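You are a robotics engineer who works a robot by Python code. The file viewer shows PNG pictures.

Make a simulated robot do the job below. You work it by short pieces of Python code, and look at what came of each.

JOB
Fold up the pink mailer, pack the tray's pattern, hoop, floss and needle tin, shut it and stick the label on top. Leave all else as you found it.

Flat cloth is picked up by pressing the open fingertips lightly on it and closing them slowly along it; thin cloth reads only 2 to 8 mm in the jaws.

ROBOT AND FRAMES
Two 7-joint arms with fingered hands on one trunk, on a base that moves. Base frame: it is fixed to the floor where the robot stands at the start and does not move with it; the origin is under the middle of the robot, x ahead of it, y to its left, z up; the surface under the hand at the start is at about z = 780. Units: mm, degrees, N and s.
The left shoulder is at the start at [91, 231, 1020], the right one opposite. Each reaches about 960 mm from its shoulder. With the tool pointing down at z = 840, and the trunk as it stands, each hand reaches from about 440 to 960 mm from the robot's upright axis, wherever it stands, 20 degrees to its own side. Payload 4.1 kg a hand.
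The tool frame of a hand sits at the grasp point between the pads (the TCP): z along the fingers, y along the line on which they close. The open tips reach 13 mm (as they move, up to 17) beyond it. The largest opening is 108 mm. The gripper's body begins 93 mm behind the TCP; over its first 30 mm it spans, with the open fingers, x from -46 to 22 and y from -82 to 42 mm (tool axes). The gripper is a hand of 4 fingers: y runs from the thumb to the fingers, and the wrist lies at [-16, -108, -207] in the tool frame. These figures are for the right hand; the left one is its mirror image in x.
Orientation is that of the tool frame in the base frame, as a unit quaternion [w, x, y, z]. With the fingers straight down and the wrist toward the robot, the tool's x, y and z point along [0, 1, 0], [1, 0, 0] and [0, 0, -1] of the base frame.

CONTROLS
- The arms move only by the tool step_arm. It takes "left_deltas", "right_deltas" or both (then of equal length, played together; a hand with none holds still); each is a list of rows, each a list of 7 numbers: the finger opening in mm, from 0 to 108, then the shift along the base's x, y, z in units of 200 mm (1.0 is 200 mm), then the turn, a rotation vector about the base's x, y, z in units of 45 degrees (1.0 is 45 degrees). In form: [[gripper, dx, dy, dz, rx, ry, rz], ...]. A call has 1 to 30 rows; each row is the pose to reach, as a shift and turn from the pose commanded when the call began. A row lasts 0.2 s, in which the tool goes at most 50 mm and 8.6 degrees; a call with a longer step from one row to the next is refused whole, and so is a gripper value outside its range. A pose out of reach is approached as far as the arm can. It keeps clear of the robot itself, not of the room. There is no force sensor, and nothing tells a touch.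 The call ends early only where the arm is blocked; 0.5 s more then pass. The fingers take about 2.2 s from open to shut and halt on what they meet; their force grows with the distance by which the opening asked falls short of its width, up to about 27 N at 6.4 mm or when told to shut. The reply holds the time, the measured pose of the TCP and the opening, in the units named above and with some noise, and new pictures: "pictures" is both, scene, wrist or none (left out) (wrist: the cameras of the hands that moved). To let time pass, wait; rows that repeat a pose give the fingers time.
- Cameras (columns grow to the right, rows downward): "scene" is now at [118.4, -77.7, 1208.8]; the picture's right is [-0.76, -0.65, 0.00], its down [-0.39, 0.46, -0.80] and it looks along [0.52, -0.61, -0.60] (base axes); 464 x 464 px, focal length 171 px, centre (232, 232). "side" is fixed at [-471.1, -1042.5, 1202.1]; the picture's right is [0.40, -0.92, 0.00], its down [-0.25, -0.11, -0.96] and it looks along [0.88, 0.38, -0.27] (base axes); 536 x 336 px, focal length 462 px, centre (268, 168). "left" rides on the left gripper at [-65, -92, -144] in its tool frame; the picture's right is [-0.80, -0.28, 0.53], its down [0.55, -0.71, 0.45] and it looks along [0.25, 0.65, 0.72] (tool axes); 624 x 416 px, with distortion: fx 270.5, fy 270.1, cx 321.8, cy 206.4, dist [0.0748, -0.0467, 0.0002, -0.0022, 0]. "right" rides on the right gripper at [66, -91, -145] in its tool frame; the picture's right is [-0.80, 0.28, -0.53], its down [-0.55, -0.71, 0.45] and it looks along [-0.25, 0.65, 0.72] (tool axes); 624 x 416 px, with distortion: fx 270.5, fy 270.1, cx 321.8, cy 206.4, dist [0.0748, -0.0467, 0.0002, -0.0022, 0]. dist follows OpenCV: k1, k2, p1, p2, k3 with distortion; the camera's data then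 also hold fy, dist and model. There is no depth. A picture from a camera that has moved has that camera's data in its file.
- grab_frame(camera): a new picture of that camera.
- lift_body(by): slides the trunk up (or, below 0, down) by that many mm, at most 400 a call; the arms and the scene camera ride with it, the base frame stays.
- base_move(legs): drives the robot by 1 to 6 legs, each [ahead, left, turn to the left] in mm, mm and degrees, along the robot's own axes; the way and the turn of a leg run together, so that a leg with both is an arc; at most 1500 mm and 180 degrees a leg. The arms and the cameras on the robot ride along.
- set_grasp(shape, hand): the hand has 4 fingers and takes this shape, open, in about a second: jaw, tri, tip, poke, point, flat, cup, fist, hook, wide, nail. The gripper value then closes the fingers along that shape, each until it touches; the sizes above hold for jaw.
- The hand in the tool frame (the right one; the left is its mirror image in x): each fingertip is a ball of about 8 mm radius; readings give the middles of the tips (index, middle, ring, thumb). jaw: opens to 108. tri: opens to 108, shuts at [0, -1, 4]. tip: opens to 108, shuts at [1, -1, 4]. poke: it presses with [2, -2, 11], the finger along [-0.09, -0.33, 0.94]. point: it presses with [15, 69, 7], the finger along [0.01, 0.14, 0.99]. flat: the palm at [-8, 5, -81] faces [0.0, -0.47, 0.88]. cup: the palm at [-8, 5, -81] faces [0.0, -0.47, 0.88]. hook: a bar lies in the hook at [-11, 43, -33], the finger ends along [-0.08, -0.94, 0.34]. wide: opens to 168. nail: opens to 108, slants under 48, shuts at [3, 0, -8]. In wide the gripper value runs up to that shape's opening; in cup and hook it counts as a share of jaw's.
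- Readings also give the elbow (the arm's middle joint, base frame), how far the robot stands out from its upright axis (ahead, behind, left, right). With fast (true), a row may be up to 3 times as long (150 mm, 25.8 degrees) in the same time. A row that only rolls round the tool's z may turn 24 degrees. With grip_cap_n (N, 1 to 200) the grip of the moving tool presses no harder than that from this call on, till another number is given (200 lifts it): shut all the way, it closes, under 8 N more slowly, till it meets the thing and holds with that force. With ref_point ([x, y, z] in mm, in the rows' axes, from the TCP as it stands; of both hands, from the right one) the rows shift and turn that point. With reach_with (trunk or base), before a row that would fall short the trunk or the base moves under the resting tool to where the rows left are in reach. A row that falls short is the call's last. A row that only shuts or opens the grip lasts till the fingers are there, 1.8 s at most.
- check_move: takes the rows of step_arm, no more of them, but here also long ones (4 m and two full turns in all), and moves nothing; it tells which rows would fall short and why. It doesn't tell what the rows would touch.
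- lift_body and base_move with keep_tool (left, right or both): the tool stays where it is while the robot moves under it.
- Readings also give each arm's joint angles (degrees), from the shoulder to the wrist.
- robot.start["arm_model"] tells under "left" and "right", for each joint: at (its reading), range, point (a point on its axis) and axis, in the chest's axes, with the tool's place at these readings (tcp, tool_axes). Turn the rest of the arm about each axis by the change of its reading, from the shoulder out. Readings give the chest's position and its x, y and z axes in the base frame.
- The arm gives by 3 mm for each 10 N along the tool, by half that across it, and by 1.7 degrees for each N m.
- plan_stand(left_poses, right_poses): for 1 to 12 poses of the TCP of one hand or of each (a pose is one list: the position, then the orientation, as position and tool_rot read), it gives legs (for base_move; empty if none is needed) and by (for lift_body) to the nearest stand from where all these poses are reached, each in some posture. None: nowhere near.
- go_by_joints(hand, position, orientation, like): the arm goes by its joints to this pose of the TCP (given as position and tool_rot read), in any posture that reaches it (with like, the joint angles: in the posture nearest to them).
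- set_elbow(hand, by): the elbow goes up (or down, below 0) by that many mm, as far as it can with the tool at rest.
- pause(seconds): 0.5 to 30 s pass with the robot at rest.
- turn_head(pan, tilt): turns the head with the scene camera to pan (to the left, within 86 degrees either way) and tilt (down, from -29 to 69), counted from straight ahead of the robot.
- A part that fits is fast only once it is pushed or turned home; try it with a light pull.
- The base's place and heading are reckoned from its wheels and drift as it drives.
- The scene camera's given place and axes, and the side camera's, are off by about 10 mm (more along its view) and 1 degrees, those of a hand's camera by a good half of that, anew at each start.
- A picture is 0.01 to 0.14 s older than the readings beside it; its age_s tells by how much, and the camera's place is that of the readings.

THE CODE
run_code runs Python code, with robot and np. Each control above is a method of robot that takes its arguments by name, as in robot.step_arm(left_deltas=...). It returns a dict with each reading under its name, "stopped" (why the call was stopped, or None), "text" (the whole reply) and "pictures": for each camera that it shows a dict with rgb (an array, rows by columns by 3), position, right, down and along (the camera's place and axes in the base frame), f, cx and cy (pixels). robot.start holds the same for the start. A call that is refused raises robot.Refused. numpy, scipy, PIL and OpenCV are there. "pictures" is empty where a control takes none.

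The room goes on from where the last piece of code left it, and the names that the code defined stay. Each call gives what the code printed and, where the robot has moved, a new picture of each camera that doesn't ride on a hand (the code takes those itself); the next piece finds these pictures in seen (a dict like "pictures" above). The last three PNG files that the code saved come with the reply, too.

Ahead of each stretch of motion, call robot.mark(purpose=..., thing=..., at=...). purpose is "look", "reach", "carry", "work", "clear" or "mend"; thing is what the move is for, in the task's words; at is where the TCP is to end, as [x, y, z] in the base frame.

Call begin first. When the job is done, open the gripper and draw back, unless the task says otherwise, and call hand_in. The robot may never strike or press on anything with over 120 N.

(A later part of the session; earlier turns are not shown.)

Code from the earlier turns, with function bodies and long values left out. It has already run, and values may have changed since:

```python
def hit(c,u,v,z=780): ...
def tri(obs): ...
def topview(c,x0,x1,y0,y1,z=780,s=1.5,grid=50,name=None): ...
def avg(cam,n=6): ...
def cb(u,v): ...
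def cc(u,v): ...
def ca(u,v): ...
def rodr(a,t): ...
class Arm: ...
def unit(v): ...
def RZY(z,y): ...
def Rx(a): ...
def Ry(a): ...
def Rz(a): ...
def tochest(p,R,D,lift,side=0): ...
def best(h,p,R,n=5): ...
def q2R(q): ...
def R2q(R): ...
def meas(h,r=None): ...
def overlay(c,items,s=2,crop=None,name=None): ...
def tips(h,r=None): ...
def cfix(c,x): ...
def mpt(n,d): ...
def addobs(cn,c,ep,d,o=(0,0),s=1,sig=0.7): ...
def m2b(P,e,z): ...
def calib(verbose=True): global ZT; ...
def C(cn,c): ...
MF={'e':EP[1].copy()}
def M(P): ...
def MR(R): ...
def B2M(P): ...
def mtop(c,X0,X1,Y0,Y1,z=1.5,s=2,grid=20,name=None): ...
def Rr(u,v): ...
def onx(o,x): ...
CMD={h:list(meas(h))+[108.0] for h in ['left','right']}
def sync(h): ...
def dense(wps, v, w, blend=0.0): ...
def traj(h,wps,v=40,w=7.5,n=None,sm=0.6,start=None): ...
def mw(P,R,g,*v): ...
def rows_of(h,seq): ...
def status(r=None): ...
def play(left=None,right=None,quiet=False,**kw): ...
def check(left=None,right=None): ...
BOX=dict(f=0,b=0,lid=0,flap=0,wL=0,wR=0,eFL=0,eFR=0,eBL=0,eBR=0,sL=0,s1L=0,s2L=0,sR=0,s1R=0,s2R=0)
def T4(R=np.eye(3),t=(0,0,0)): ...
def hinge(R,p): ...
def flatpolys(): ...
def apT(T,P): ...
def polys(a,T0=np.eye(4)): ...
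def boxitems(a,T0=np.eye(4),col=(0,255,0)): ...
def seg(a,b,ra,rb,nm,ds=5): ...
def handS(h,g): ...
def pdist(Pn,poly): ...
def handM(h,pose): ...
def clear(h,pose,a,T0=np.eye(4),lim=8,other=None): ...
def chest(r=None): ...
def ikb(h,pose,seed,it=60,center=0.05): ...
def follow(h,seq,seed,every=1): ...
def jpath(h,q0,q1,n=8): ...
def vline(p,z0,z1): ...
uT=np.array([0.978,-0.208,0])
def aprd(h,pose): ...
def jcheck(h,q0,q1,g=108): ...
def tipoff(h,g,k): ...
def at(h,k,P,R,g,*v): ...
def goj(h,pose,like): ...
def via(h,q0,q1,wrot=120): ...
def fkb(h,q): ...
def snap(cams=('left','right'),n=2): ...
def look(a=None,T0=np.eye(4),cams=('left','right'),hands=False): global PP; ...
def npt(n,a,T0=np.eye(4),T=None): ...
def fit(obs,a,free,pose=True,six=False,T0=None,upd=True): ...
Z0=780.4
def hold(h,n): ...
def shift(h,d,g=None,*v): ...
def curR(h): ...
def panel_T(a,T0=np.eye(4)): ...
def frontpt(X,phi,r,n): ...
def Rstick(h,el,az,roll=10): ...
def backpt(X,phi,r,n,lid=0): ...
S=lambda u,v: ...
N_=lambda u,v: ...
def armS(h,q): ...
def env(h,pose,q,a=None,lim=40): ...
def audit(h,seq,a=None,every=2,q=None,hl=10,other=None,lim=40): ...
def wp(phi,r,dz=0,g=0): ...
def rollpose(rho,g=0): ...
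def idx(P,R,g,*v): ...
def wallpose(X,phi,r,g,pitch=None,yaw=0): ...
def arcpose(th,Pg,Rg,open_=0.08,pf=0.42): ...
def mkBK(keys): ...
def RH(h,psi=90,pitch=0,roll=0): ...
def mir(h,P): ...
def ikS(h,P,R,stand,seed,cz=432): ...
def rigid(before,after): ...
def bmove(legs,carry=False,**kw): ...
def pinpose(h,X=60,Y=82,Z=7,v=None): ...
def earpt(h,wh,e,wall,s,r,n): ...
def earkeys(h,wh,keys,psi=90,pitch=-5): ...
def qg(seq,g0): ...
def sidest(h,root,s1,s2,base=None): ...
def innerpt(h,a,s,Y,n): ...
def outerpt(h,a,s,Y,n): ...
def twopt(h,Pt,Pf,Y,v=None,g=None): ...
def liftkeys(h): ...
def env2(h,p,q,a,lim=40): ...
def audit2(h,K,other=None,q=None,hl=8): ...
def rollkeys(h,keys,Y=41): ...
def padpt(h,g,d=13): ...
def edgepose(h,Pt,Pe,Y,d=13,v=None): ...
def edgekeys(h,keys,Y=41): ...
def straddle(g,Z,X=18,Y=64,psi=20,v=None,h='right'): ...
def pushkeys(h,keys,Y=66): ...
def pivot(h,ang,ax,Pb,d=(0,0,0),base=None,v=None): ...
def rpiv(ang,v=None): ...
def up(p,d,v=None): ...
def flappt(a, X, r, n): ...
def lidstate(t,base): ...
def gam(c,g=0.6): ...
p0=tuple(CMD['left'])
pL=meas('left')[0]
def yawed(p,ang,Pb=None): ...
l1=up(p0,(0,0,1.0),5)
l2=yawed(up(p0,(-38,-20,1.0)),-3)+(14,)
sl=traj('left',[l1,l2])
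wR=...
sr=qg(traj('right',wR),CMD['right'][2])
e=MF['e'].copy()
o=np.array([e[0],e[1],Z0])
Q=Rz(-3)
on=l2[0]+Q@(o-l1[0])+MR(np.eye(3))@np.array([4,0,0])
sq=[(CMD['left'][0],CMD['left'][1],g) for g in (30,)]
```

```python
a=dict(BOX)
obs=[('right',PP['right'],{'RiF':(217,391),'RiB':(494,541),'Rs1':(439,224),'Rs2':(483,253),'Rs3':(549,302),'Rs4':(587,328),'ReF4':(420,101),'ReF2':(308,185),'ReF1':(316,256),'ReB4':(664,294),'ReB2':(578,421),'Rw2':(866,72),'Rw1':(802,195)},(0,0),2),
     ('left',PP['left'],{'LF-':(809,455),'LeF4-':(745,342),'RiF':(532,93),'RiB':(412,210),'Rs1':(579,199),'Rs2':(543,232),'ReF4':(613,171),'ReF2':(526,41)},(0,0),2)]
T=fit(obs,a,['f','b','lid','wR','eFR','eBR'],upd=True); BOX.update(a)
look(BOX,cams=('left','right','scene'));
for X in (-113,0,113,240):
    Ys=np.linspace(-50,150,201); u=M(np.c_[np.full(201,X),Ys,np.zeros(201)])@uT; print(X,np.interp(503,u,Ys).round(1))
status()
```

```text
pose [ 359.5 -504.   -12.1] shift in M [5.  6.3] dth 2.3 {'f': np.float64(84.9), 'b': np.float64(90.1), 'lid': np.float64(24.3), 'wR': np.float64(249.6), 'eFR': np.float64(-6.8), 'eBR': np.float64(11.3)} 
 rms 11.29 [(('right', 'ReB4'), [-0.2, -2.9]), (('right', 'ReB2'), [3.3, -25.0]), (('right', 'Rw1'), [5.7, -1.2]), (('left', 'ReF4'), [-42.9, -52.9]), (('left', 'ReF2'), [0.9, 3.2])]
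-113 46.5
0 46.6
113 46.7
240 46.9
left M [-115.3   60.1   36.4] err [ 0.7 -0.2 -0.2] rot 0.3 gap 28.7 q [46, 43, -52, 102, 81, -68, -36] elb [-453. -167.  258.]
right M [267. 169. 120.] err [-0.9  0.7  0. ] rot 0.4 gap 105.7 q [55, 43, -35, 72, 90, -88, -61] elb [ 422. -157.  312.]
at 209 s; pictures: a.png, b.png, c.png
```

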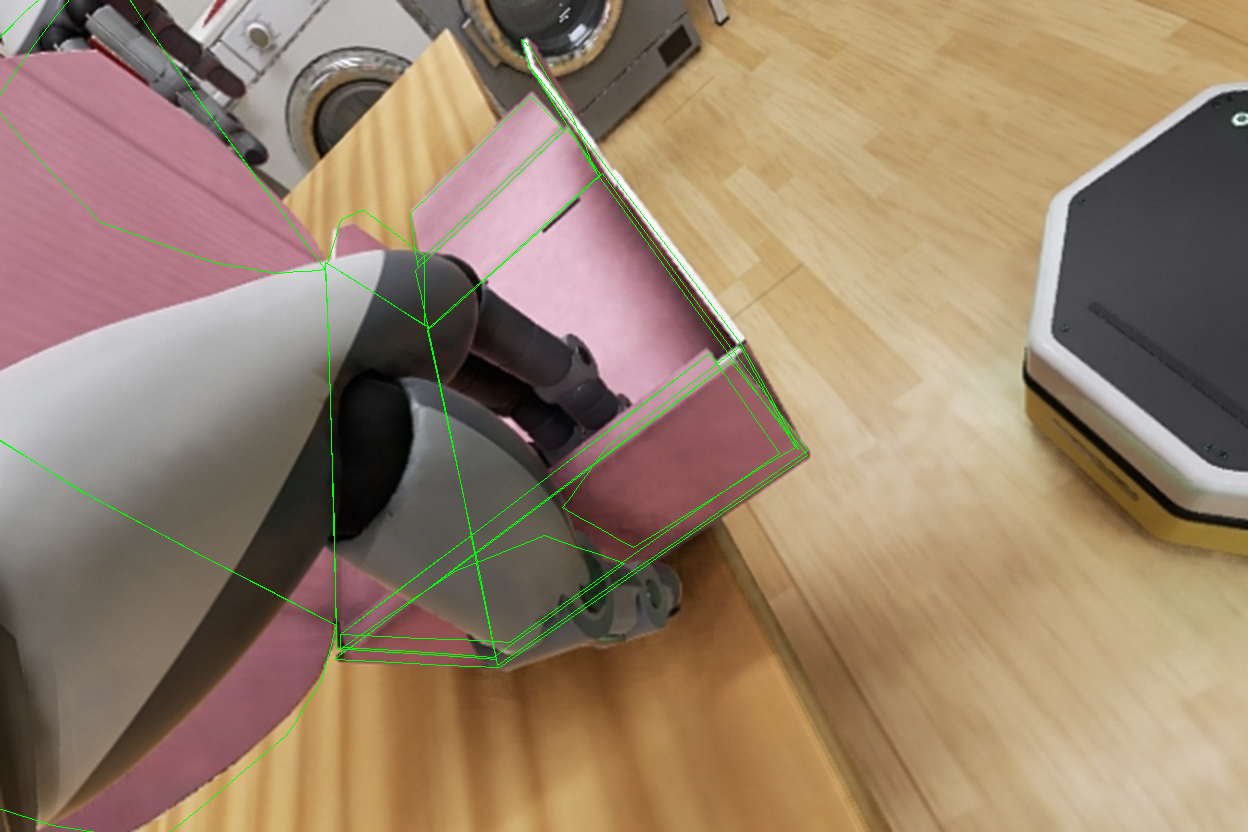

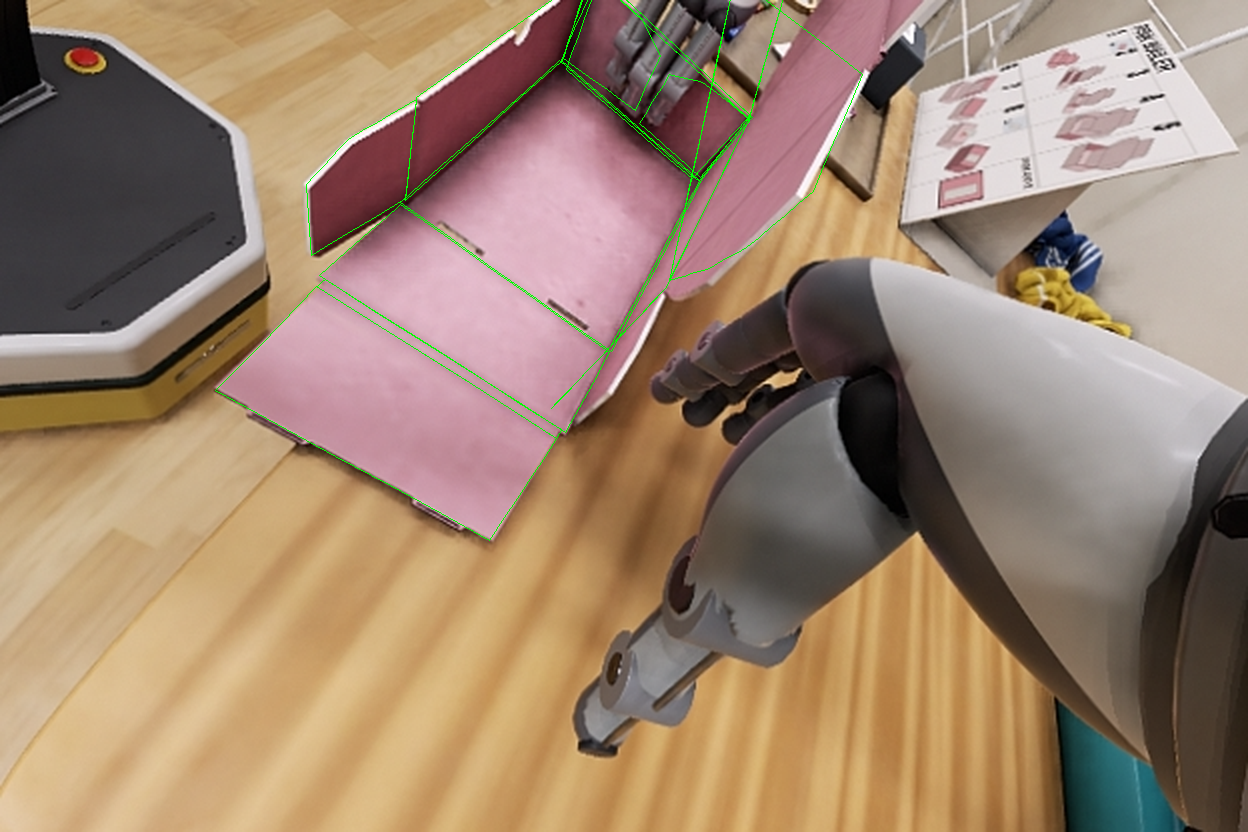

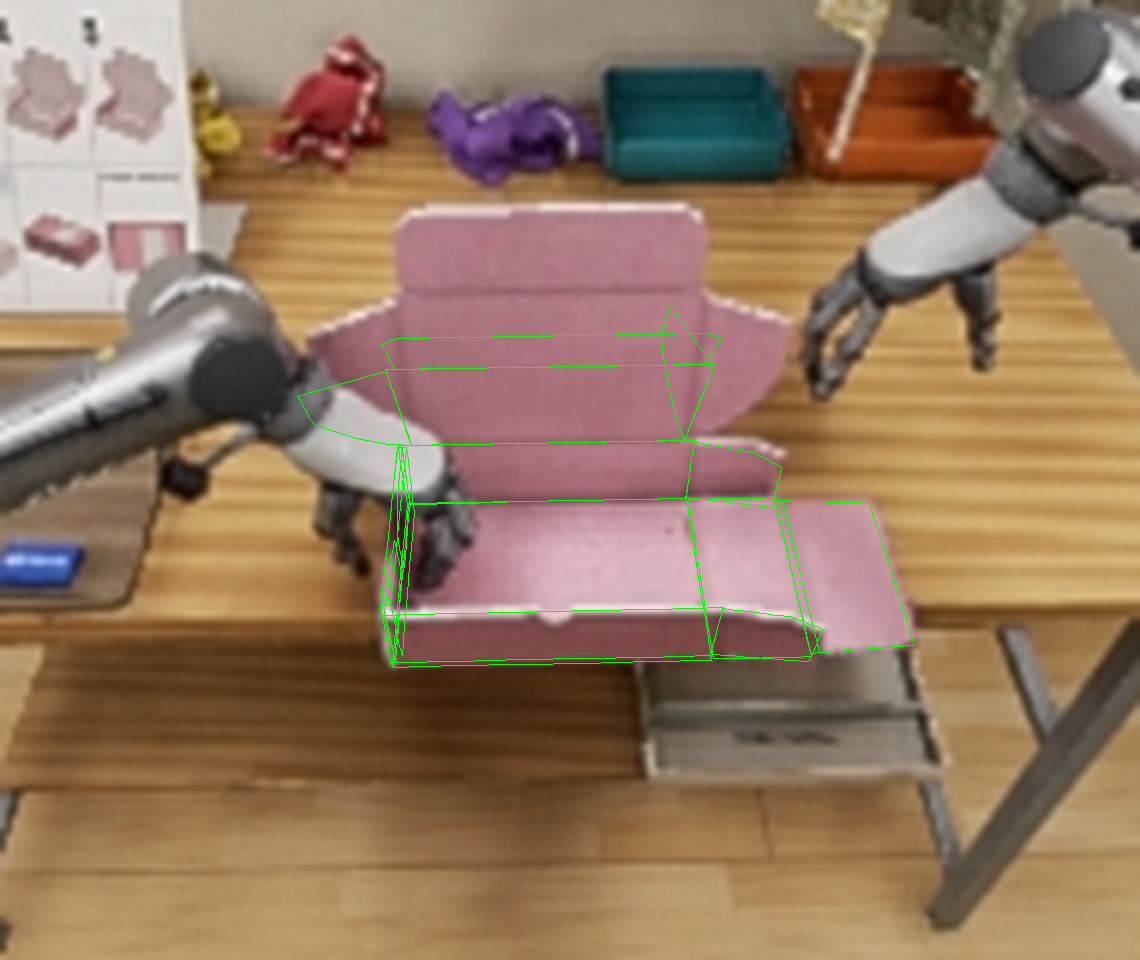

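```python
BOX.update(b=87.5,lid=0,wR=1,eBR=-1,flap=6); a=dict(BOX)
obs[0][2].pop('ReB2'); obs[1][2].pop('ReF4'); obs[0][2]['ReB1']=(577,421)
obs.append(('scene',PP['scene'],{'Rw2':(792,322),'Lw2':(309,336),'Rf0':(704,291),'Lf0':(402,294),'ReB2':(786,457)},(140,160),6))
T=fit(obs,a,['f','b','lid','wR','wL','eFR','eBR'],upd=True); BOX.update(a)
look(BOX,cams=('right','scene'));
def pin2(h,X,Y,Z,g=90,v=None): return mw([X,Y,Z],RH(h,90,0.8),g)+((v,) if v else ())
wL=[mw([-108,64,70],RH('left',90,-2),44,24),mw([-90,72,92],RH('left',90,0),64,26),pin2('left',-46,80,86,88,26),pin2('left',-40,80,30,90,26),pin2('left',-40,80,8,90,8)]
sl=qg(traj('left',wL),CMD['left'][2]); print(len(sl))
audit2('left',[(s,BOX) for s in sl],hl=10)
EBR=[(0,87.5,'index',56,30,26,25),(20,88,'index',56,28,10,18),(45,89,'index',57,28,8.5,20),(68,89,'index',59,28,8,20),(90,88,'ring',38,28,8,20),(110,87,'ring',48,28,8,18),(130,86,'ring',53,28,8,14),(148,86,'ring',55,28,8,12),(160,86,'ring',55,28,8,8)]
KE=earkeys('right','B',EBR)
audit2('right',KE,other=wL[-1],hl=12);
```

```text
pose [ 359.3 -504.   -12. ] shift in M [ 0.  -0.1] dth 0.1 {'f': np.float64(85.1), 'b': np.float64(89.0), 'lid': np.float64(14.1), 'wR': np.float64(-142.4), 'wL': np.float64(-18.5), 'eFR': np.float64(-6.9), 'eBR': np.float64(-3.0)} 
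 rms 4.36 [(('right', 'Rw2'), [-0.0, 3.1]), (('right', 'Rw1'), [-0.0, -8.5]), (('left', 'ReF2'), [0.9, 3.2]), (('scene', 'Rw2'), [-27.1, -2.4]), (('scene', 'Rf0'), [-0.5, 6.1]), (('scene', 'Lf0'), [-0.9, 6.4])]
12
[-113.   62.   48.] 34 [47, 44, -53, 103, 82, -66, -34]  {} {'s2L/index': 9.5}
[-108.   64.   66.] 43 [49, 45, -53, 104, 83, -65, -32]  {} {'lid/palm': 9.2, 'wL/palm': 9.2}
[-99.  68.  80.] 53 [50, 45, -53, 104, 84, -64, -30]  {} {'lid/palm': 1.9, 'flap/palm': 9.2, 'wL/palm': 1.9}
[-88.  72.  88.] 64 [52, 44, -54, 104, 85, -64, -30]  {} {'lid/palm': -5.9, 'lid/ring': 9.1, 'flap/palm': -3.1, 'wL/palm': -5.9, 'sL/thumb': 9.4, 's1L/thumb': 9.4}
[-71.  76.  89.] 75 [53, 43, -55, 102, 85, -63, -29]  {} {'lid/palm': -9.9, 'lid/ring': 5.3, 'flap/palm': -8.8, 'flap/wrist': 9.0, 'wL/palm': -5.8, 'sL/thumb': 4.4, 's1L/thumb': 4.3, 's2L/thumb': 6.4}
[-54.  79.  84.] 85 [54, 41, -56, 101, 84, -62, -28]  {'box/wr': 26} {'lid/palm': -13.4, 'lid/ring': 3.5, 'lid/wrist': 8.6, 'flap/palm': -15.5, 'flap/wrist': -6.8, 'wL/palm': -12.2, 'sL/thumb': 4.5, 's1L/thumb': 0.1, 's2L/thumb': 0.1}
[-45.  80.  67.] 90 [54, 39, -57, 99, 83, -60, -29]  {'box/wr': 12} {'lid/palm': -14.7, 'lid/ring': 6.0, 'lid/wrist': -7.2, 'flap/palm': -14.9, 'flap/wrist': -12.7, 'wL/palm': -14.4, 'wL/wrist': -5.1, 'eBL/thumb': 6.2, 'sL/thumb': 8.5, 's1L/thumb': 2.5, 's2L/thumb': 2.0}
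[-42.  80.  44.] 90 [53, 38, -58, 97, 82, -59, -30]  {'box/wr': 8} {'lid/palm': -12.5, 'lid/wrist': -13.7, 'flap/palm': -8.6, 'flap/wrist': -10.3, 'wL/palm': -12.5, 'wL/wrist': -14.1, 'eBL/thumb': 8.6, 's1L/thumb': 6.5, 's2L/thumb': 5.1}
[-40.  80.  28.] 90 [52, 37, -59, 95, 81, -58, -32]  {'box/wr': 4, 'tbl/index': 15} {'lid/palm': -9.2, 'lid/wrist': -11.2, 'flap/palm': -2.4, 'flap/wrist': -5.2, 'wL/palm': -9.5, 'wL/wrist': -12.9, 'eBL/thumb': 10.0, 's1L/thumb': 9.6, 's2L/thumb': 6.4}
[-40.  80.  19.] 90 [51, 36, -59, 94, 81, -57, -32]  {'box/wr': -2, 'tbl/index': 6} {'floor/index': 4.5, 'floor/middle': 4.8, 'floor/ring': 8.8, 'floor/thumb': 4.7, 'lid/palm': -7.5, 'lid/wrist': -9.5, 'flap/palm': 3.5, 'flap/wrist': -2.7, 'wL/palm': -7.7, 'wL/wrist': -11.9, 's2L/thumb': 6.7}
[-40.  80.  12.] 90 [51, 36, -60, 94, 81, -57, -33]  {'box/wr': -5, 'tbl/index': -1} {'floor/index': -2.5, 'floor/middle': -2.2, 'floor/ring': 1.8, 'floor/thumb': -2.2, 'lid/palm': -6.0, 'lid/wrist': -8.0, 'flap/palm': 8.7, 'flap/wrist': 0.5, 'wL/palm': -6.2, 'wL/wrist': -11.2, 's2L/thumb': 6.7}
[-40.  80.   8.] 90 [51, 36, -60, 93, 81, -57, -33]  {'box/wr': -7, 'tbl/index': -5} {'floor/index': -6.2, 'floor/middle': -6.0, 'floor/ring': -2.0, 'floor/thumb': -6.0, 'lid/palm': -5.3, 'lid/wrist': -7.3, 'flap/wrist': 2.4, 'wL/palm': -5.4, 'wL/wrist': -11.2, 's2L/thumb': 6.7}
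[228. 186.  39.] 108 [56, 35, -42, 60, 89, -80, -68]  {} {}
[228. 150.  39.] 108 [51, 41, -44, 74, 90, -77, -62]  {} {'eBR/index': 1.6}
[219. 125.  39.] 108 [49, 44, -46, 82, 90, -74, -57]  {} {'eBR/index': 0.5}
[202. 107.  39.] 108 [49, 45, -48, 88, 90, -72, -52]  {} {'eBR/index': -0.0, 'eBR/middle': 5.7, 'eBR/ring': 10.5}
[182.  84.  36.] 108 [47, 47, -50, 94, 88, -69, -47]  {'tbl/index': 18} {'eBR/index': 3.0, 'eBR/middle': -0.1, 'eBR/ring': -2.4}
[165.  74.  37.] 108 [48, 47, -52, 97, 87, -67, -44]  {'tbl/index': 19} {'eBR/middle': 6.1, 'eBR/ring': -2.2}
[146.  76.  37.] 108 [49, 45, -54, 97, 87, -66, -42]  {'tbl/index': 20} {'eBR/middle': 11.6, 'eBR/ring': -1.7}
[131.  86.  37.] 108 [51, 43, -56, 94, 87, -66, -42]  {'tbl/index': 19} {'lid/palm': 5.9, 'wR/palm': 5.8, 'eBR/ring': -1.2}
[124.  95.  36.] 108 [53, 42, -56, 92, 87, -66, -43]  {'tbl/index': 19} {'lid/palm': -5.0, 'lid/ring': 4.7, 'wR/palm': -5.2, 'wR/ring': 11.6, 'eBR/ring': -0.9}
at 209 s; pictures: a.png, b.png
```

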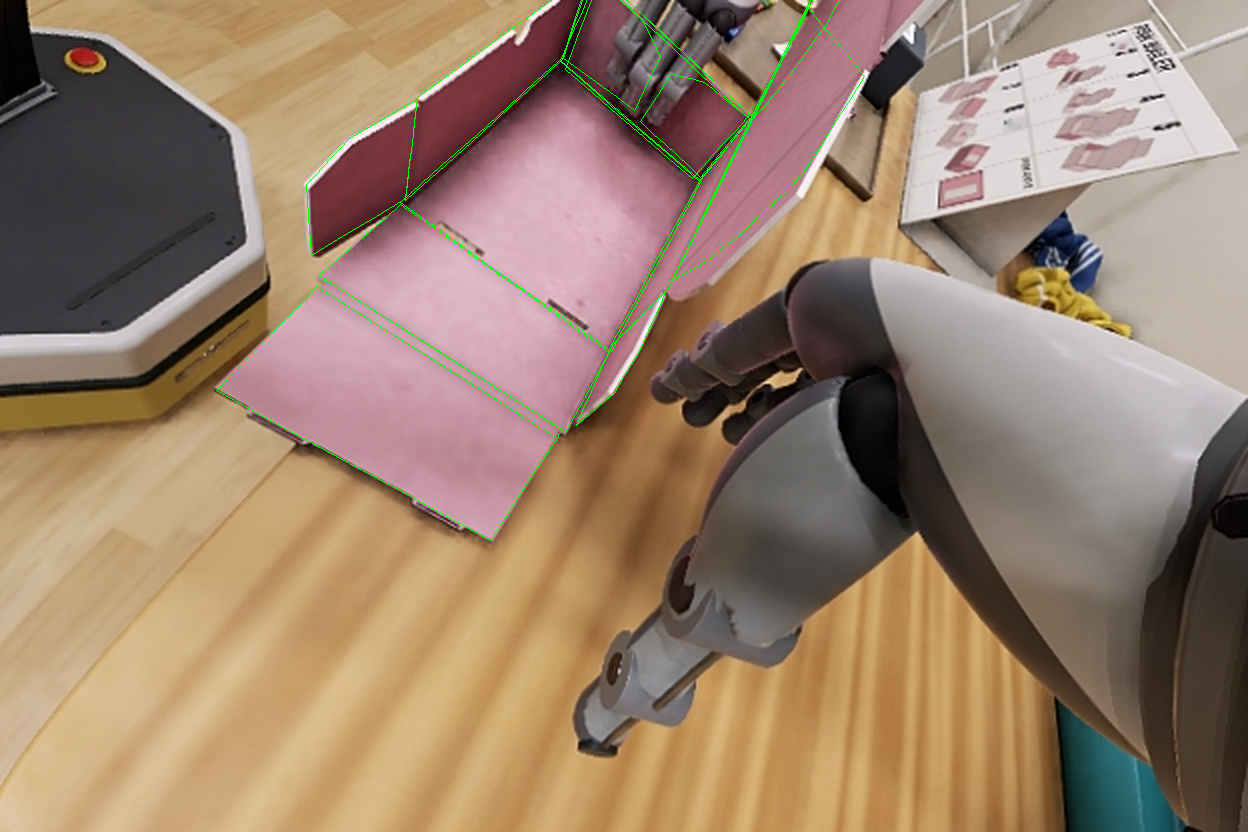

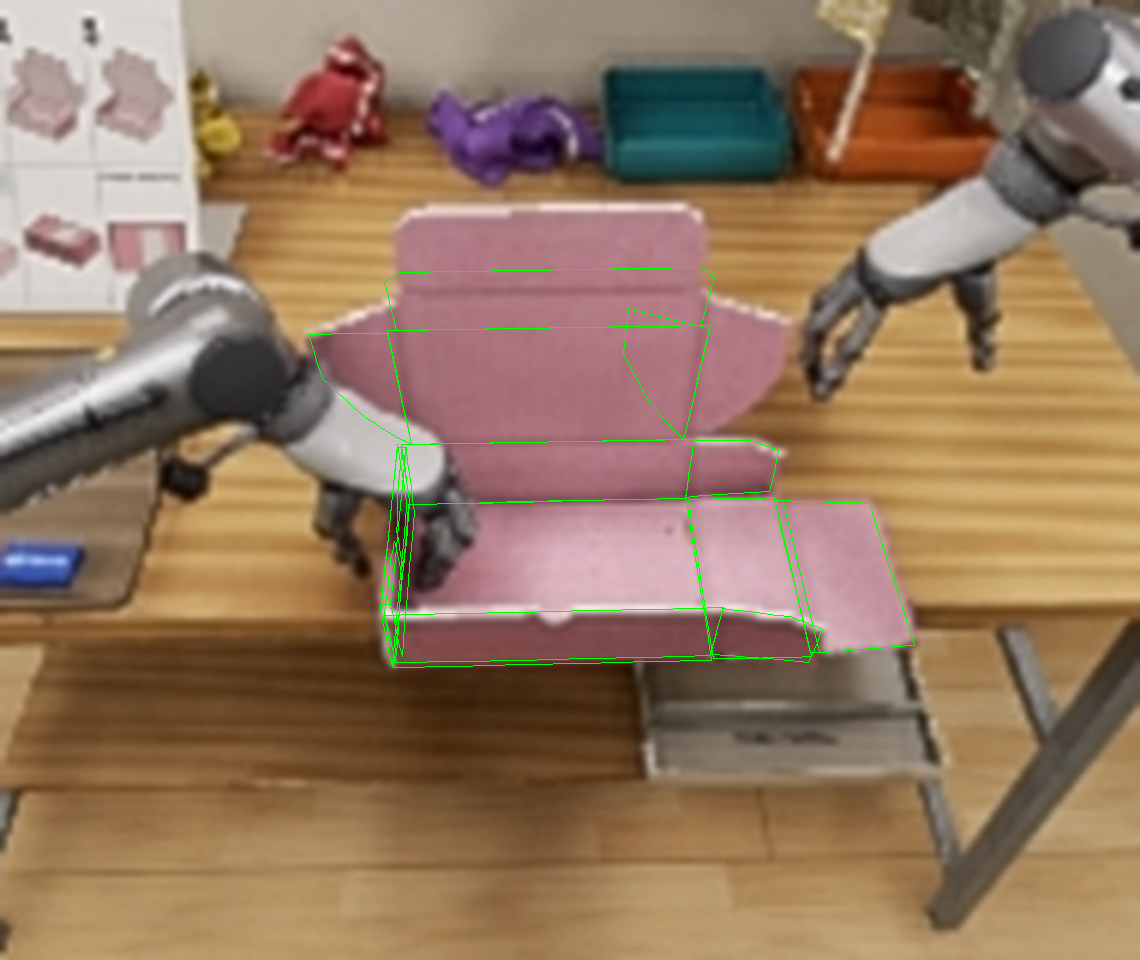

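```python
BOX.update(b=88,lid=0,wR=1,wL=5,eBR=-1,flap=6); a=dict(BOX)
obs[0][2].pop('Rw1'); obs[0][2]['Rw2']=(802,195); obs[0][2]['Rw3']=(866,72)
T=fit(obs,a,['f','b','lid','wR','wL','eFR','eBR'],upd=True); BOX.update(a)
look(BOX,cams=('right','scene'));
audit2('left',[(s,BOX) for s in sl],hl=10)
KE=earkeys('right','B',EBR)
audit2('right',KE,other=wL[-1],hl=12);
```

```text
pose [ 359.3 -504.   -12. ] shift in M [ 0. -0.] dth 0.0 {'f': np.float64(85.1), 'b': np.float64(89.1), 'lid': np.float64(0.1), 'wR': np.float64(0.4), 'wL': np.float64(7.2), 'eFR': np.float64(-6.9), 'eBR': np.float64(-3.1)} 
 rms 1.35 [(('right', 'Rw3'), [5.7, -2.6]), (('left', 'ReF2'), [0.9, 3.2])]
[-113.   62.   48.] 34 [47, 44, -53, 103, 82, -66, -34]  {} {'s2L/index': 9.5}
[-108.   64.   66.] 43 [49, 45, -53, 104, 83, -65, -32]  {} {}
[-99.  68.  80.] 53 [50, 45, -53, 104, 84, -64, -30]  {} {}
[-87.  72.  88.] 64 [52, 44, -54, 104, 85, -64, -30]  {} {'sL/thumb': 9.4, 's1L/thumb': 9.4}
[-71.  76.  89.] 75 [53, 43, -55, 102, 85, -63, -29]  {} {'sL/thumb': 4.4, 's1L/thumb': 4.3, 's2L/thumb': 6.4}
[-54.  79.  84.] 85 [54, 41, -56, 101, 84, -62, -28]  {'box/wr': 40} {'sL/thumb': 4.5, 's1L/thumb': 0.1, 's2L/thumb': 0.1}
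[-45.  80.  67.] 90 [54, 39, -57, 99, 83, -60, -29]  {'box/wr': 30} {'eBL/thumb': 6.3, 'sL/thumb': 8.5, 's1L/thumb': 2.6, 's2L/thumb': 2.0}
[-42.  80.  44.] 90 [53, 38, -58, 97, 82, -59, -30]  {'box/wr': 25} {'eBL/thumb': 8.6, 's1L/thumb': 6.5, 's2L/thumb': 5.1}
[-40.  80.  28.] 90 [52, 37, -59, 95, 81, -58, -32]  {'box/wr': 14, 'tbl/index': 15} {'wL/wrist': 9.2, 'eBL/thumb': 10.0, 's1L/thumb': 9.6, 's2L/thumb': 6.5}
[-40.  80.  19.] 90 [51, 36, -59, 94, 81, -57, -32]  {'box/wr': 8, 'tbl/index': 6} {'floor/index': 4.5, 'floor/middle': 4.8, 'floor/ring': 8.8, 'floor/thumb': 4.7, 'wL/wrist': 6.9, 's2L/thumb': 6.7}
[-40.  80.  12.] 90 [51, 36, -60, 94, 81, -57, -33]  {'box/wr': 5, 'tbl/index': -1} {'floor/index': -2.5, 'floor/middle': -2.2, 'floor/ring': 1.8, 'floor/thumb': -2.2, 'wL/wrist': 5.5, 's2L/thumb': 6.7}
[-40.  80.   8.] 90 [51, 36, -60, 93, 81, -57, -33]  {'box/wr': 3, 'tbl/index': -5} {'floor/index': -6.2, 'floor/middle': -6.0, 'floor/ring': -2.0, 'floor/thumb': -6.0, 'wL/wrist': 5.1, 's2L/thumb': 6.7}
[228. 186.  39.] 108 [56, 35, -42, 60, 89, -80, -68]  {} {}
[228. 150.  39.] 108 [51, 41, -44, 74, 90, -77, -62]  {} {'eBR/index': 1.6}
[219. 125.  39.] 108 [49, 44, -46, 82, 90, -74, -57]  {} {'wR/palm': 5.9, 'eBR/index': 0.5}
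[202. 107.  39.] 108 [49, 45, -48, 88, 90, -72, -52]  {} {'wR/palm': -5.6, 'wR/ring': 0.9, 'eBR/index': 0.0, 'eBR/middle': 5.7, 'eBR/ring': 10.5}
[182.  84.  36.] 108 [47, 47, -50, 94, 88, -69, -47]  {'tbl/index': 18} {'eBR/index': 3.0, 'eBR/middle': -0.1, 'eBR/ring': -2.4}
[165.  74.  37.] 108 [48, 47, -52, 97, 87, -67, -44]  {'tbl/index': 19} {'eBR/middle': 6.1, 'eBR/ring': -2.2}
[146.  76.  37.] 108 [49, 45, -54, 97, 87, -66, -42]  {'tbl/index': 20} {'eBR/middle': 11.6, 'eBR/ring': -1.7}
[131.  86.  37.] 108 [51, 43, -56, 94, 87, -66, -42]  {'tbl/index': 19} {'eBR/ring': -1.2}
[124.  95.  36.] 108 [53, 42, -56, 92, 87, -66, -43]  {'tbl/index': 19} {'lid/palm': 10.7, 'wR/palm': 10.2, 'eBR/ring': -0.9}
at 209 s; pictures: a.png, b.png
```

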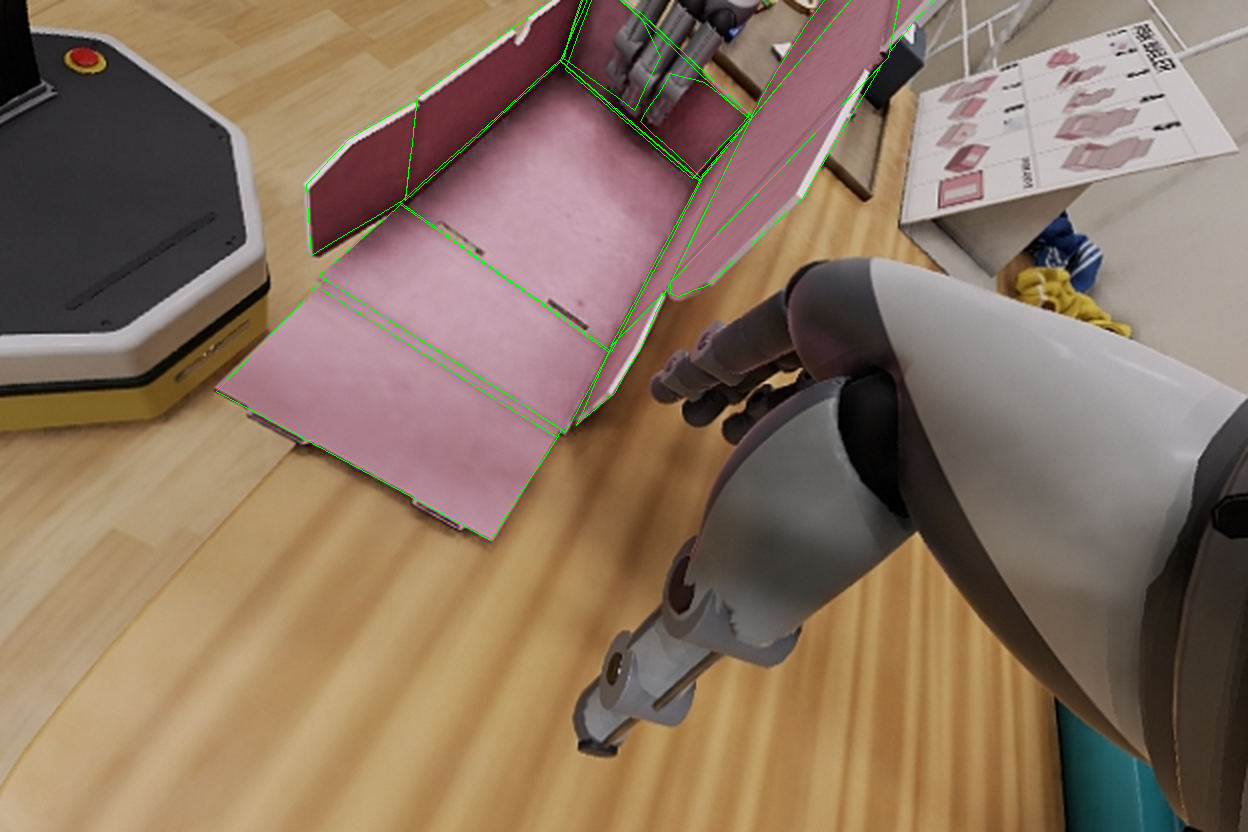

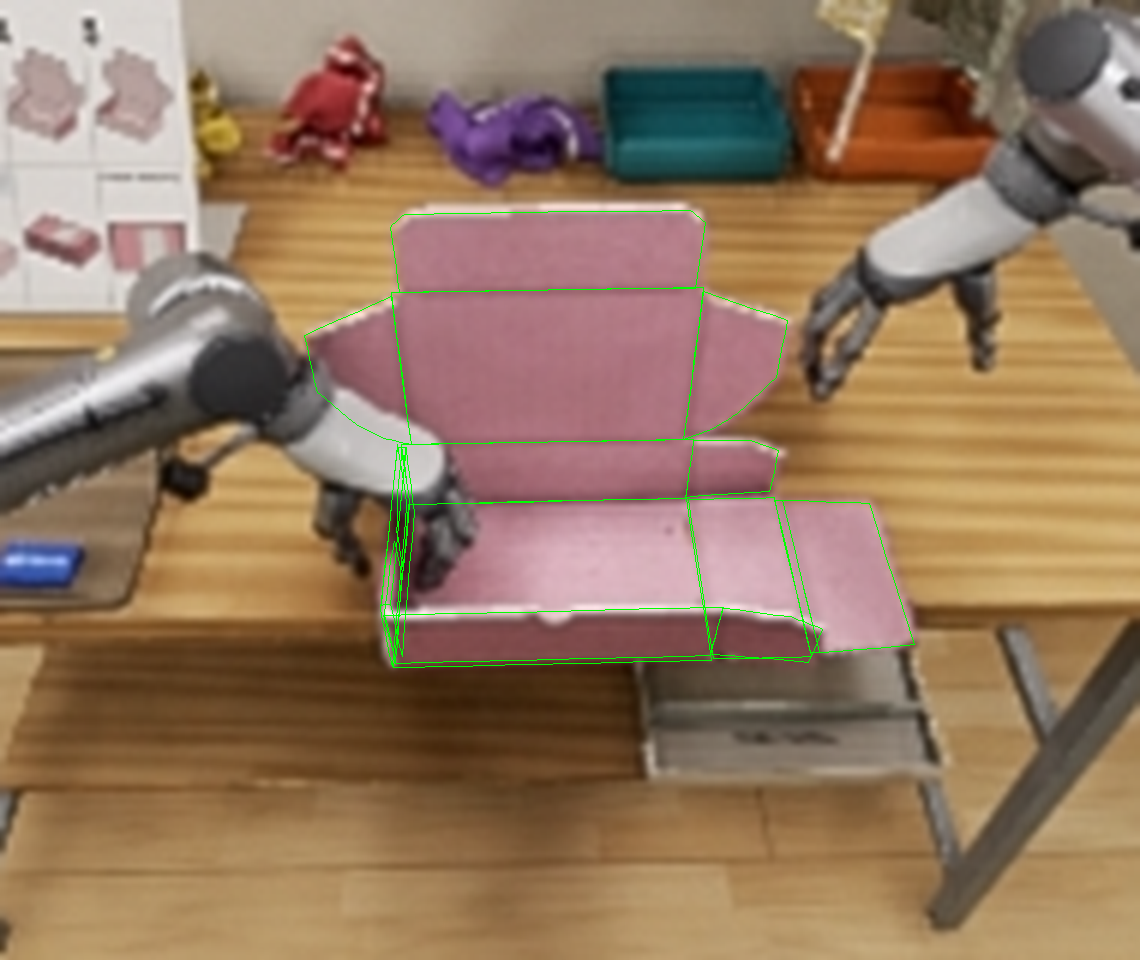

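```python
wL=[mw([-109,62,72],RH('left',90,-2),44,26),mw([-96,68,100],RH('left',90,0),62,28),pin2('left',-38,74,98,84,30),pin2('left',-35,74,30,90,28),pin2('left',-35,74,8,90,8)]
sl=qg(traj('left',wL),CMD['left'][2]); print(len(sl))
audit2('left',[(s,BOX) for s in sl[2:]],hl=10)
def ek(h,wh,keys,psi=90):
    out=[]
    for e,wall,f,s,r,n,pit,v in keys:
        P,a=earpt(h,wh,e,wall,s,r,n); out.append((at(h,f,P,RH(h,psi,pit),108,v),a))
    return out
EBR=[(-3,89,'index',58,40,26,6,25),(20,89,'index',58,39,9.5,8,18),(45,89,'index',60,39,8.5,9,20),(68,89,'index',62,39,8,9,20),(90,88,'ring',38,38,9,7,20),(110,88,'ring',48,36,9,4,18),(130,87,'ring',53,34,9,2,14),(148,86,'ring',55,32,8.5,0,12),(160,86,'ring',55,32,8.5,0,8)]
KE=ek('right','B',EBR)
audit2('right',KE,other=wL[-1],hl=14);
sr=traj('right',[k[0] for k in KE[1:]],start=KE[0][0][:3]); print(len(sr))
print([min([v for k,v in clear('right',s,BOX,lim=30).items() if k.startswith(('wR','lid','sR','s2R','floor'))]+[30]) for s in sr])
```

```text
12
[-101.   65.   86.] 54 [49, 44, -50, 105, 83, -67, -30]  {} {}
[-87.  68.  97.] 64 [51, 44, -51, 105, 84, -66, -29]  {} {}
[-64.  71.  98.] 74 [53, 42, -53, 104, 84, -64, -27]  {} {}
[-44.  73.  90.] 84 [54, 40, -55, 102, 83, -63, -26]  {'box/wr': 37} {}
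[-37.  74.  69.] 84 [53, 38, -57, 100, 82, -61, -27]  {'box/wr': 28} {}
[-36.  74.  44.] 90 [52, 37, -58, 98, 81, -59, -29]  {'box/wr': 28} {}
[-35.  74.  28.] 90 [51, 36, -59, 96, 80, -58, -30]  {'box/wr': 18, 'tbl/index': 15} {}
[-35.  74.  19.] 90 [51, 36, -59, 95, 80, -57, -31]  {'box/wr': 13, 'tbl/index': 6} {'floor/index': 4.3, 'floor/middle': 4.5, 'floor/ring': 8.5, 'floor/thumb': 4.5}
[-35.  74.  12.] 90 [50, 36, -60, 95, 80, -57, -32]  {'box/wr': 10, 'tbl/index': -1} {'floor/index': -2.5, 'floor/middle': -2.2, 'floor/ring': 1.8, 'floor/thumb': -2.3}
[-35.  74.   8.] 90 [50, 35, -60, 94, 80, -57, -32]  {'box/wr': 9, 'tbl/index': -5} {'floor/index': -6.2, 'floor/middle': -6.0, 'floor/ring': -2.0, 'floor/thumb': -6.0}
[229. 189.  38.] 108 [55, 33, -35, 52, 95, -82, -78]  {} {}
[230. 149.  36.] 108 [48, 39, -34, 67, 98, -79, -72]  {'tbl/thumb': 17} {'eBR/index': 1.5}
[221. 123.  35.] 108 [44, 42, -35, 76, 99, -76, -68]  {'tbl/thumb': 15} {'eBR/index': 0.5, 'eBR/middle': 12.9}
[204. 105.  36.] 108 [42, 43, -36, 82, 99, -73, -64]  {'tbl/thumb': 16} {'wR/ring': 12.4, 'eBR/index': -0.0, 'eBR/middle': 5.8, 'eBR/ring': 13.7}
[183.  84.  33.] 108 [41, 44, -39, 90, 95, -70, -58]  {'tbl/thumb': 15} {'eBR/index': 3.1, 'eBR/middle': 0.0, 'eBR/ring': 1.0, 's2R/thumb': 13.1}
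[166.  73.  34.] 108 [42, 45, -43, 94, 92, -69, -52]  {'tbl/thumb': 19} {'eBR/middle': 6.5, 'eBR/ring': 1.0}
[147.  75.  35.] 108 [44, 44, -46, 95, 90, -68, -49]  {} {'eBR/middle': 12.3, 'eBR/ring': 0.6}
[131.  86.  35.] 108 [47, 42, -49, 93, 88, -67, -46]  {} {'eBR/ring': 0.0}
[125.  95.  35.] 108 [48, 41, -50, 91, 89, -67, -47]  {} {'lid/palm': 10.9, 'wR/palm': 10.1, 'eBR/ring': 0.1, 'OTHER/middle': 11.1}
13
[30, 30, 28.5, 21.8, 13.8, 11.9, 14.4, 17.3, 19.9, 17.6, 11.2, 5.3, 2.0]
at 209 s; pictures: none, as the robot has not moved
```

```python
sa=traj('right',[KE[0][0]],v=16)
robot.mark(purpose='reach',thing='pink mailer: floor and right back ear',at=[float(x) for x in sa[-1][0]])
ok=play(left=sl,right=hold('right',len(sl)-len(sa))+sa)
if ok:
    sr=traj('right',[k[0] for k in KE[1:]])
    robot.mark(purpose='work',thing='pink mailer: right back ear',at=[float(x) for x in sr[-1][0]])
    ok=play(right=sr)
look(KE[-1][1],cams=('left','right','scene'),hands=True);
```

```text
left M [-35.5  74.8  15.1] err [-0.5  0.8  7.1] rot 0.7 gap 89.6 q [47, 33, -54, 95, 76, -62, -32] elb [-397. -151.  231.]
right M [229.6 189.   40.2] err [0.7 0.3 1.9] rot 0.2 gap 105.7 q [54, 33, -32, 53, 93, -83, -77] elb [ 368. -140.  280.]
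left M [-31.9  76.9  15.1] err [3.1 2.9 7.1] rot 0.9 gap 83.3 q [47, 33, -54, 95, 75, -62, -32] elb [-394. -149.  234.]
right M [125.7  94.5  35.2] err [ 1.  -0.8  0.4] rot 0.4 gap 105.5 q [43, 36, -40, 91, 82, -75, -47] elb [ 400. -189.  229.]
at 215 s; pictures: scene, side, a.png, b.png, c.png
```

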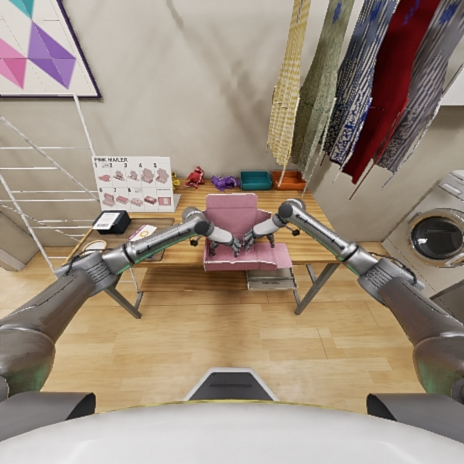

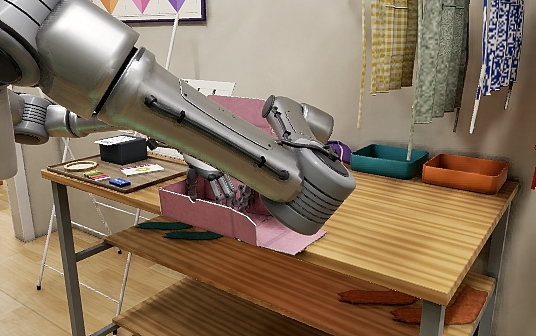

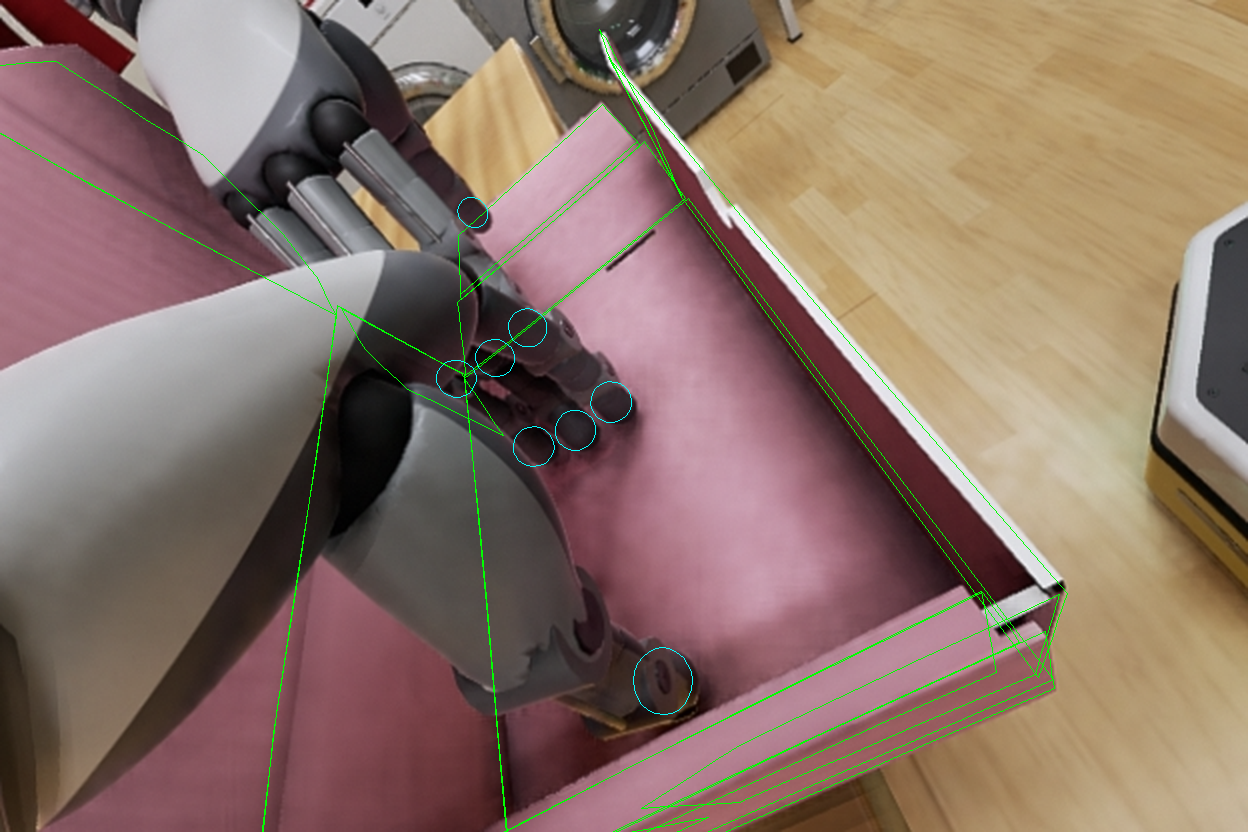

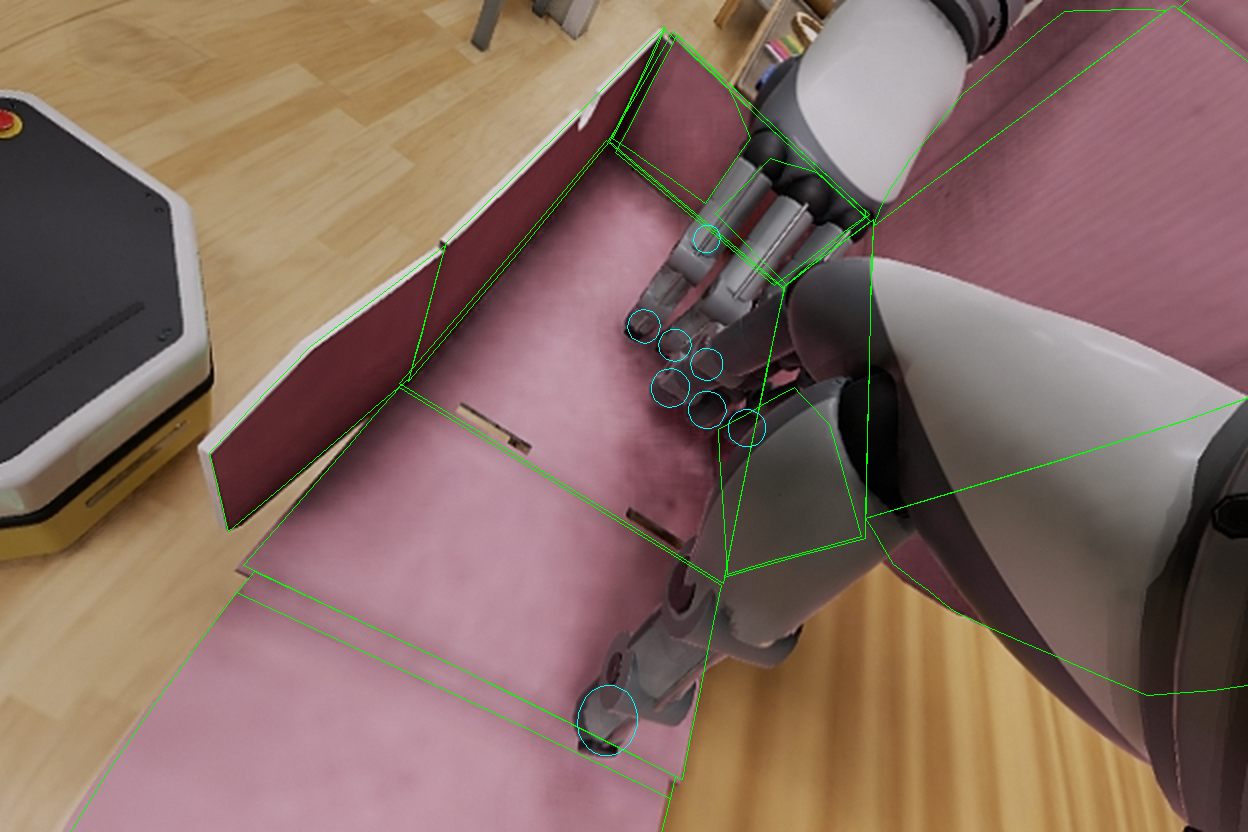

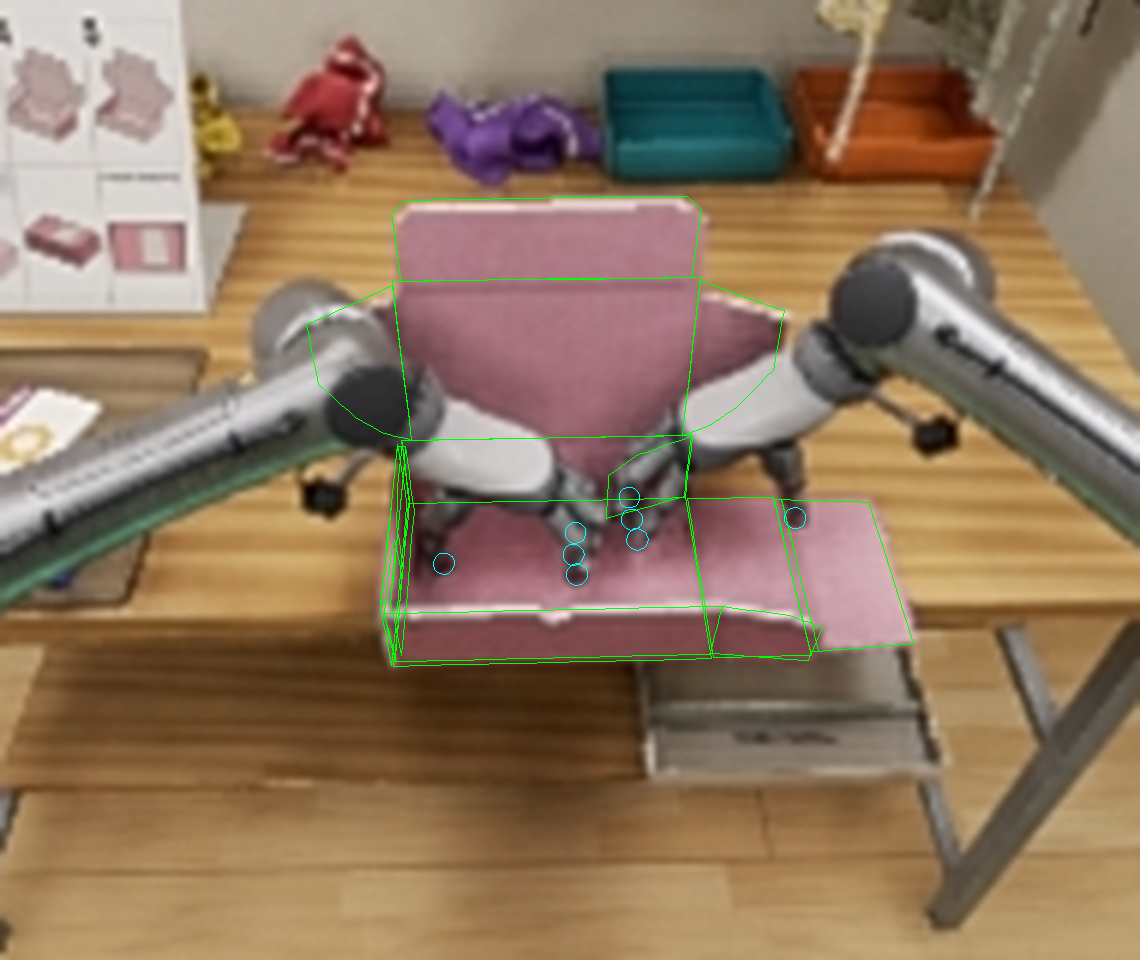

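```python
print(B2M(np.array(tips('right'))).round(1), B2M(KE[-1][0][0]+KE[-1][0][1]@tipoff('right',108,'ring')).round(1))
BOX.update(eBR=86,b=88.5)
def ek2(h,wh,keys):
    out=[]
    for e,wall,f,s,r,n,psi,pit,v in keys:
        P,a=earpt(h,wh,e,wall,s,r,n); out.append((at(h,f,P,RH(h,psi,pit),108,v),a))
    return out
Kout=ek2('right','B',[(135,88,'ring',54,34,9,88,1,24),(105,88,'ring',50,36,10,84,2,30),(86,88,'ring',50,36,30,76,2,36)])
Kr=[(at('right','index',[200,35,40],RH('right',60,0),108,40),BOX),(at('right','index',[196,-40,38],RH('right',45,0),108,40),BOX)]
KF_=ek2('right','F',[(-7,85,'ring',60,30,20,40,0,28),(10,87,'ring',58,30,8.5,40,0,18),(38,89,'ring',63,30,8.5,40,0,18),(65,88,'index',36,30,8.5,40,0,16),(90,86,'index',41,30,8.5,40,0,16),(115,85,'index',43,30,9,40,0,16),(138,85,'index',47,30,10,40,0,14),(152,85,'index',50,30,11,40,0,12),(163,85,'index',51,30,11.5,40,0,8)])
q=audit2('right',Kout+Kr+KF_,other=CMD['left'],hl=14)
```

```text
[[ 65.5  85.4  31.2]
 [ 63.1 104.9  31. ]
 [ 62.5 123.6  35.3]
 [186.8 100.8  33.9]] [ 62.7 123.7  34.8]
[141.  74.  35.] 108 [41, 40, -41, 96, 84, -72, -45]  {} {'eBR/middle': 13.1, 'eBR/ring': 0.3}
[167.  64.  36.] 108 [38, 45, -40, 99, 85, -68, -43]  {} {'eBR/middle': 4.2, 'eBR/ring': 1.6}
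[199.  60.  36.] 108 [35, 49, -40, 103, 82, -64, -36]  {} {}
[257.  12.  44.] 108 [25, 60, -37, 116, 72, -57, -17]  {} {}
[245. -77.  42.] 108 [10, 64, -37, 134, 46, -54, 13]  {} {}
[186. -94.  28.] 108 [10, 54, -43, 137, 30, -63, 25]  {} {'eFR/ring': 9.2}
[188. -64.  31.] 108 [15, 55, -44, 133, 34, -61, 24]  {} {'eFR/middle': 9.5, 'eFR/ring': -1.6}
[185. -32.  31.] 108 [20, 54, -45, 128, 37, -60, 24]  {} {'eFR/index': 2.9, 'eFR/middle': 0.7, 'eFR/ring': -0.7}
[181. -11.  36.] 108 [23, 53, -46, 126, 39, -60, 24]  {} {'eFR/index': 0.5, 'eFR/middle': 7.2}
[167.   0.  38.] 108 [26, 51, -48, 124, 38, -61, 25]  {} {'eFR/index': 0.5}
[148.   2.  39.] 108 [28, 50, -50, 124, 37, -62, 27]  {} {'eFR/index': 1.0, 'eBR/ring': 9.7}
[130.  -2.  39.] 108 [29, 48, -52, 124, 35, -63, 29]  {} {'eFR/index': 0.6, 'eBR/ring': 7.5}
[119.  -7.  38.] 108 [29, 47, -54, 125, 33, -64, 31]  {} {'eFR/index': -0.4}
[112. -14.  37.] 108 [30, 47, -55, 126, 32, -64, 33]  {} {'f/index': 10.1, 'eFR/index': -1.4}
at 215 s; pictures: none, as the robot has not moved
```

```python
s1_=traj('right',[k[0] for k in Kout+Kr+KF_[:1]])
robot.mark(purpose='reach',thing='pink mailer: right front ear',at=[float(x) for x in s1_[-1][0]])
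ok=play(right=s1_)
look(BOX,cams=('left','right','scene'),hands=True);
```

```text
left M [-31.5  76.9  15.2] err [3.5 2.9 7.2] rot 0.8 gap 86.3 q [47, 33, -54, 95, 75, -62, -32] elb [-393. -150.  230.]
right M [188.3 -95.1  28.4] err [ 2.1 -1.2  0.1] rot 0.4 gap 105.5 q [4, 45, -33, 137, 32, -71, 14] elb [ 479. -427.  150.]
at 218 s; pictures: scene, side, a.png, b.png, c.png
```

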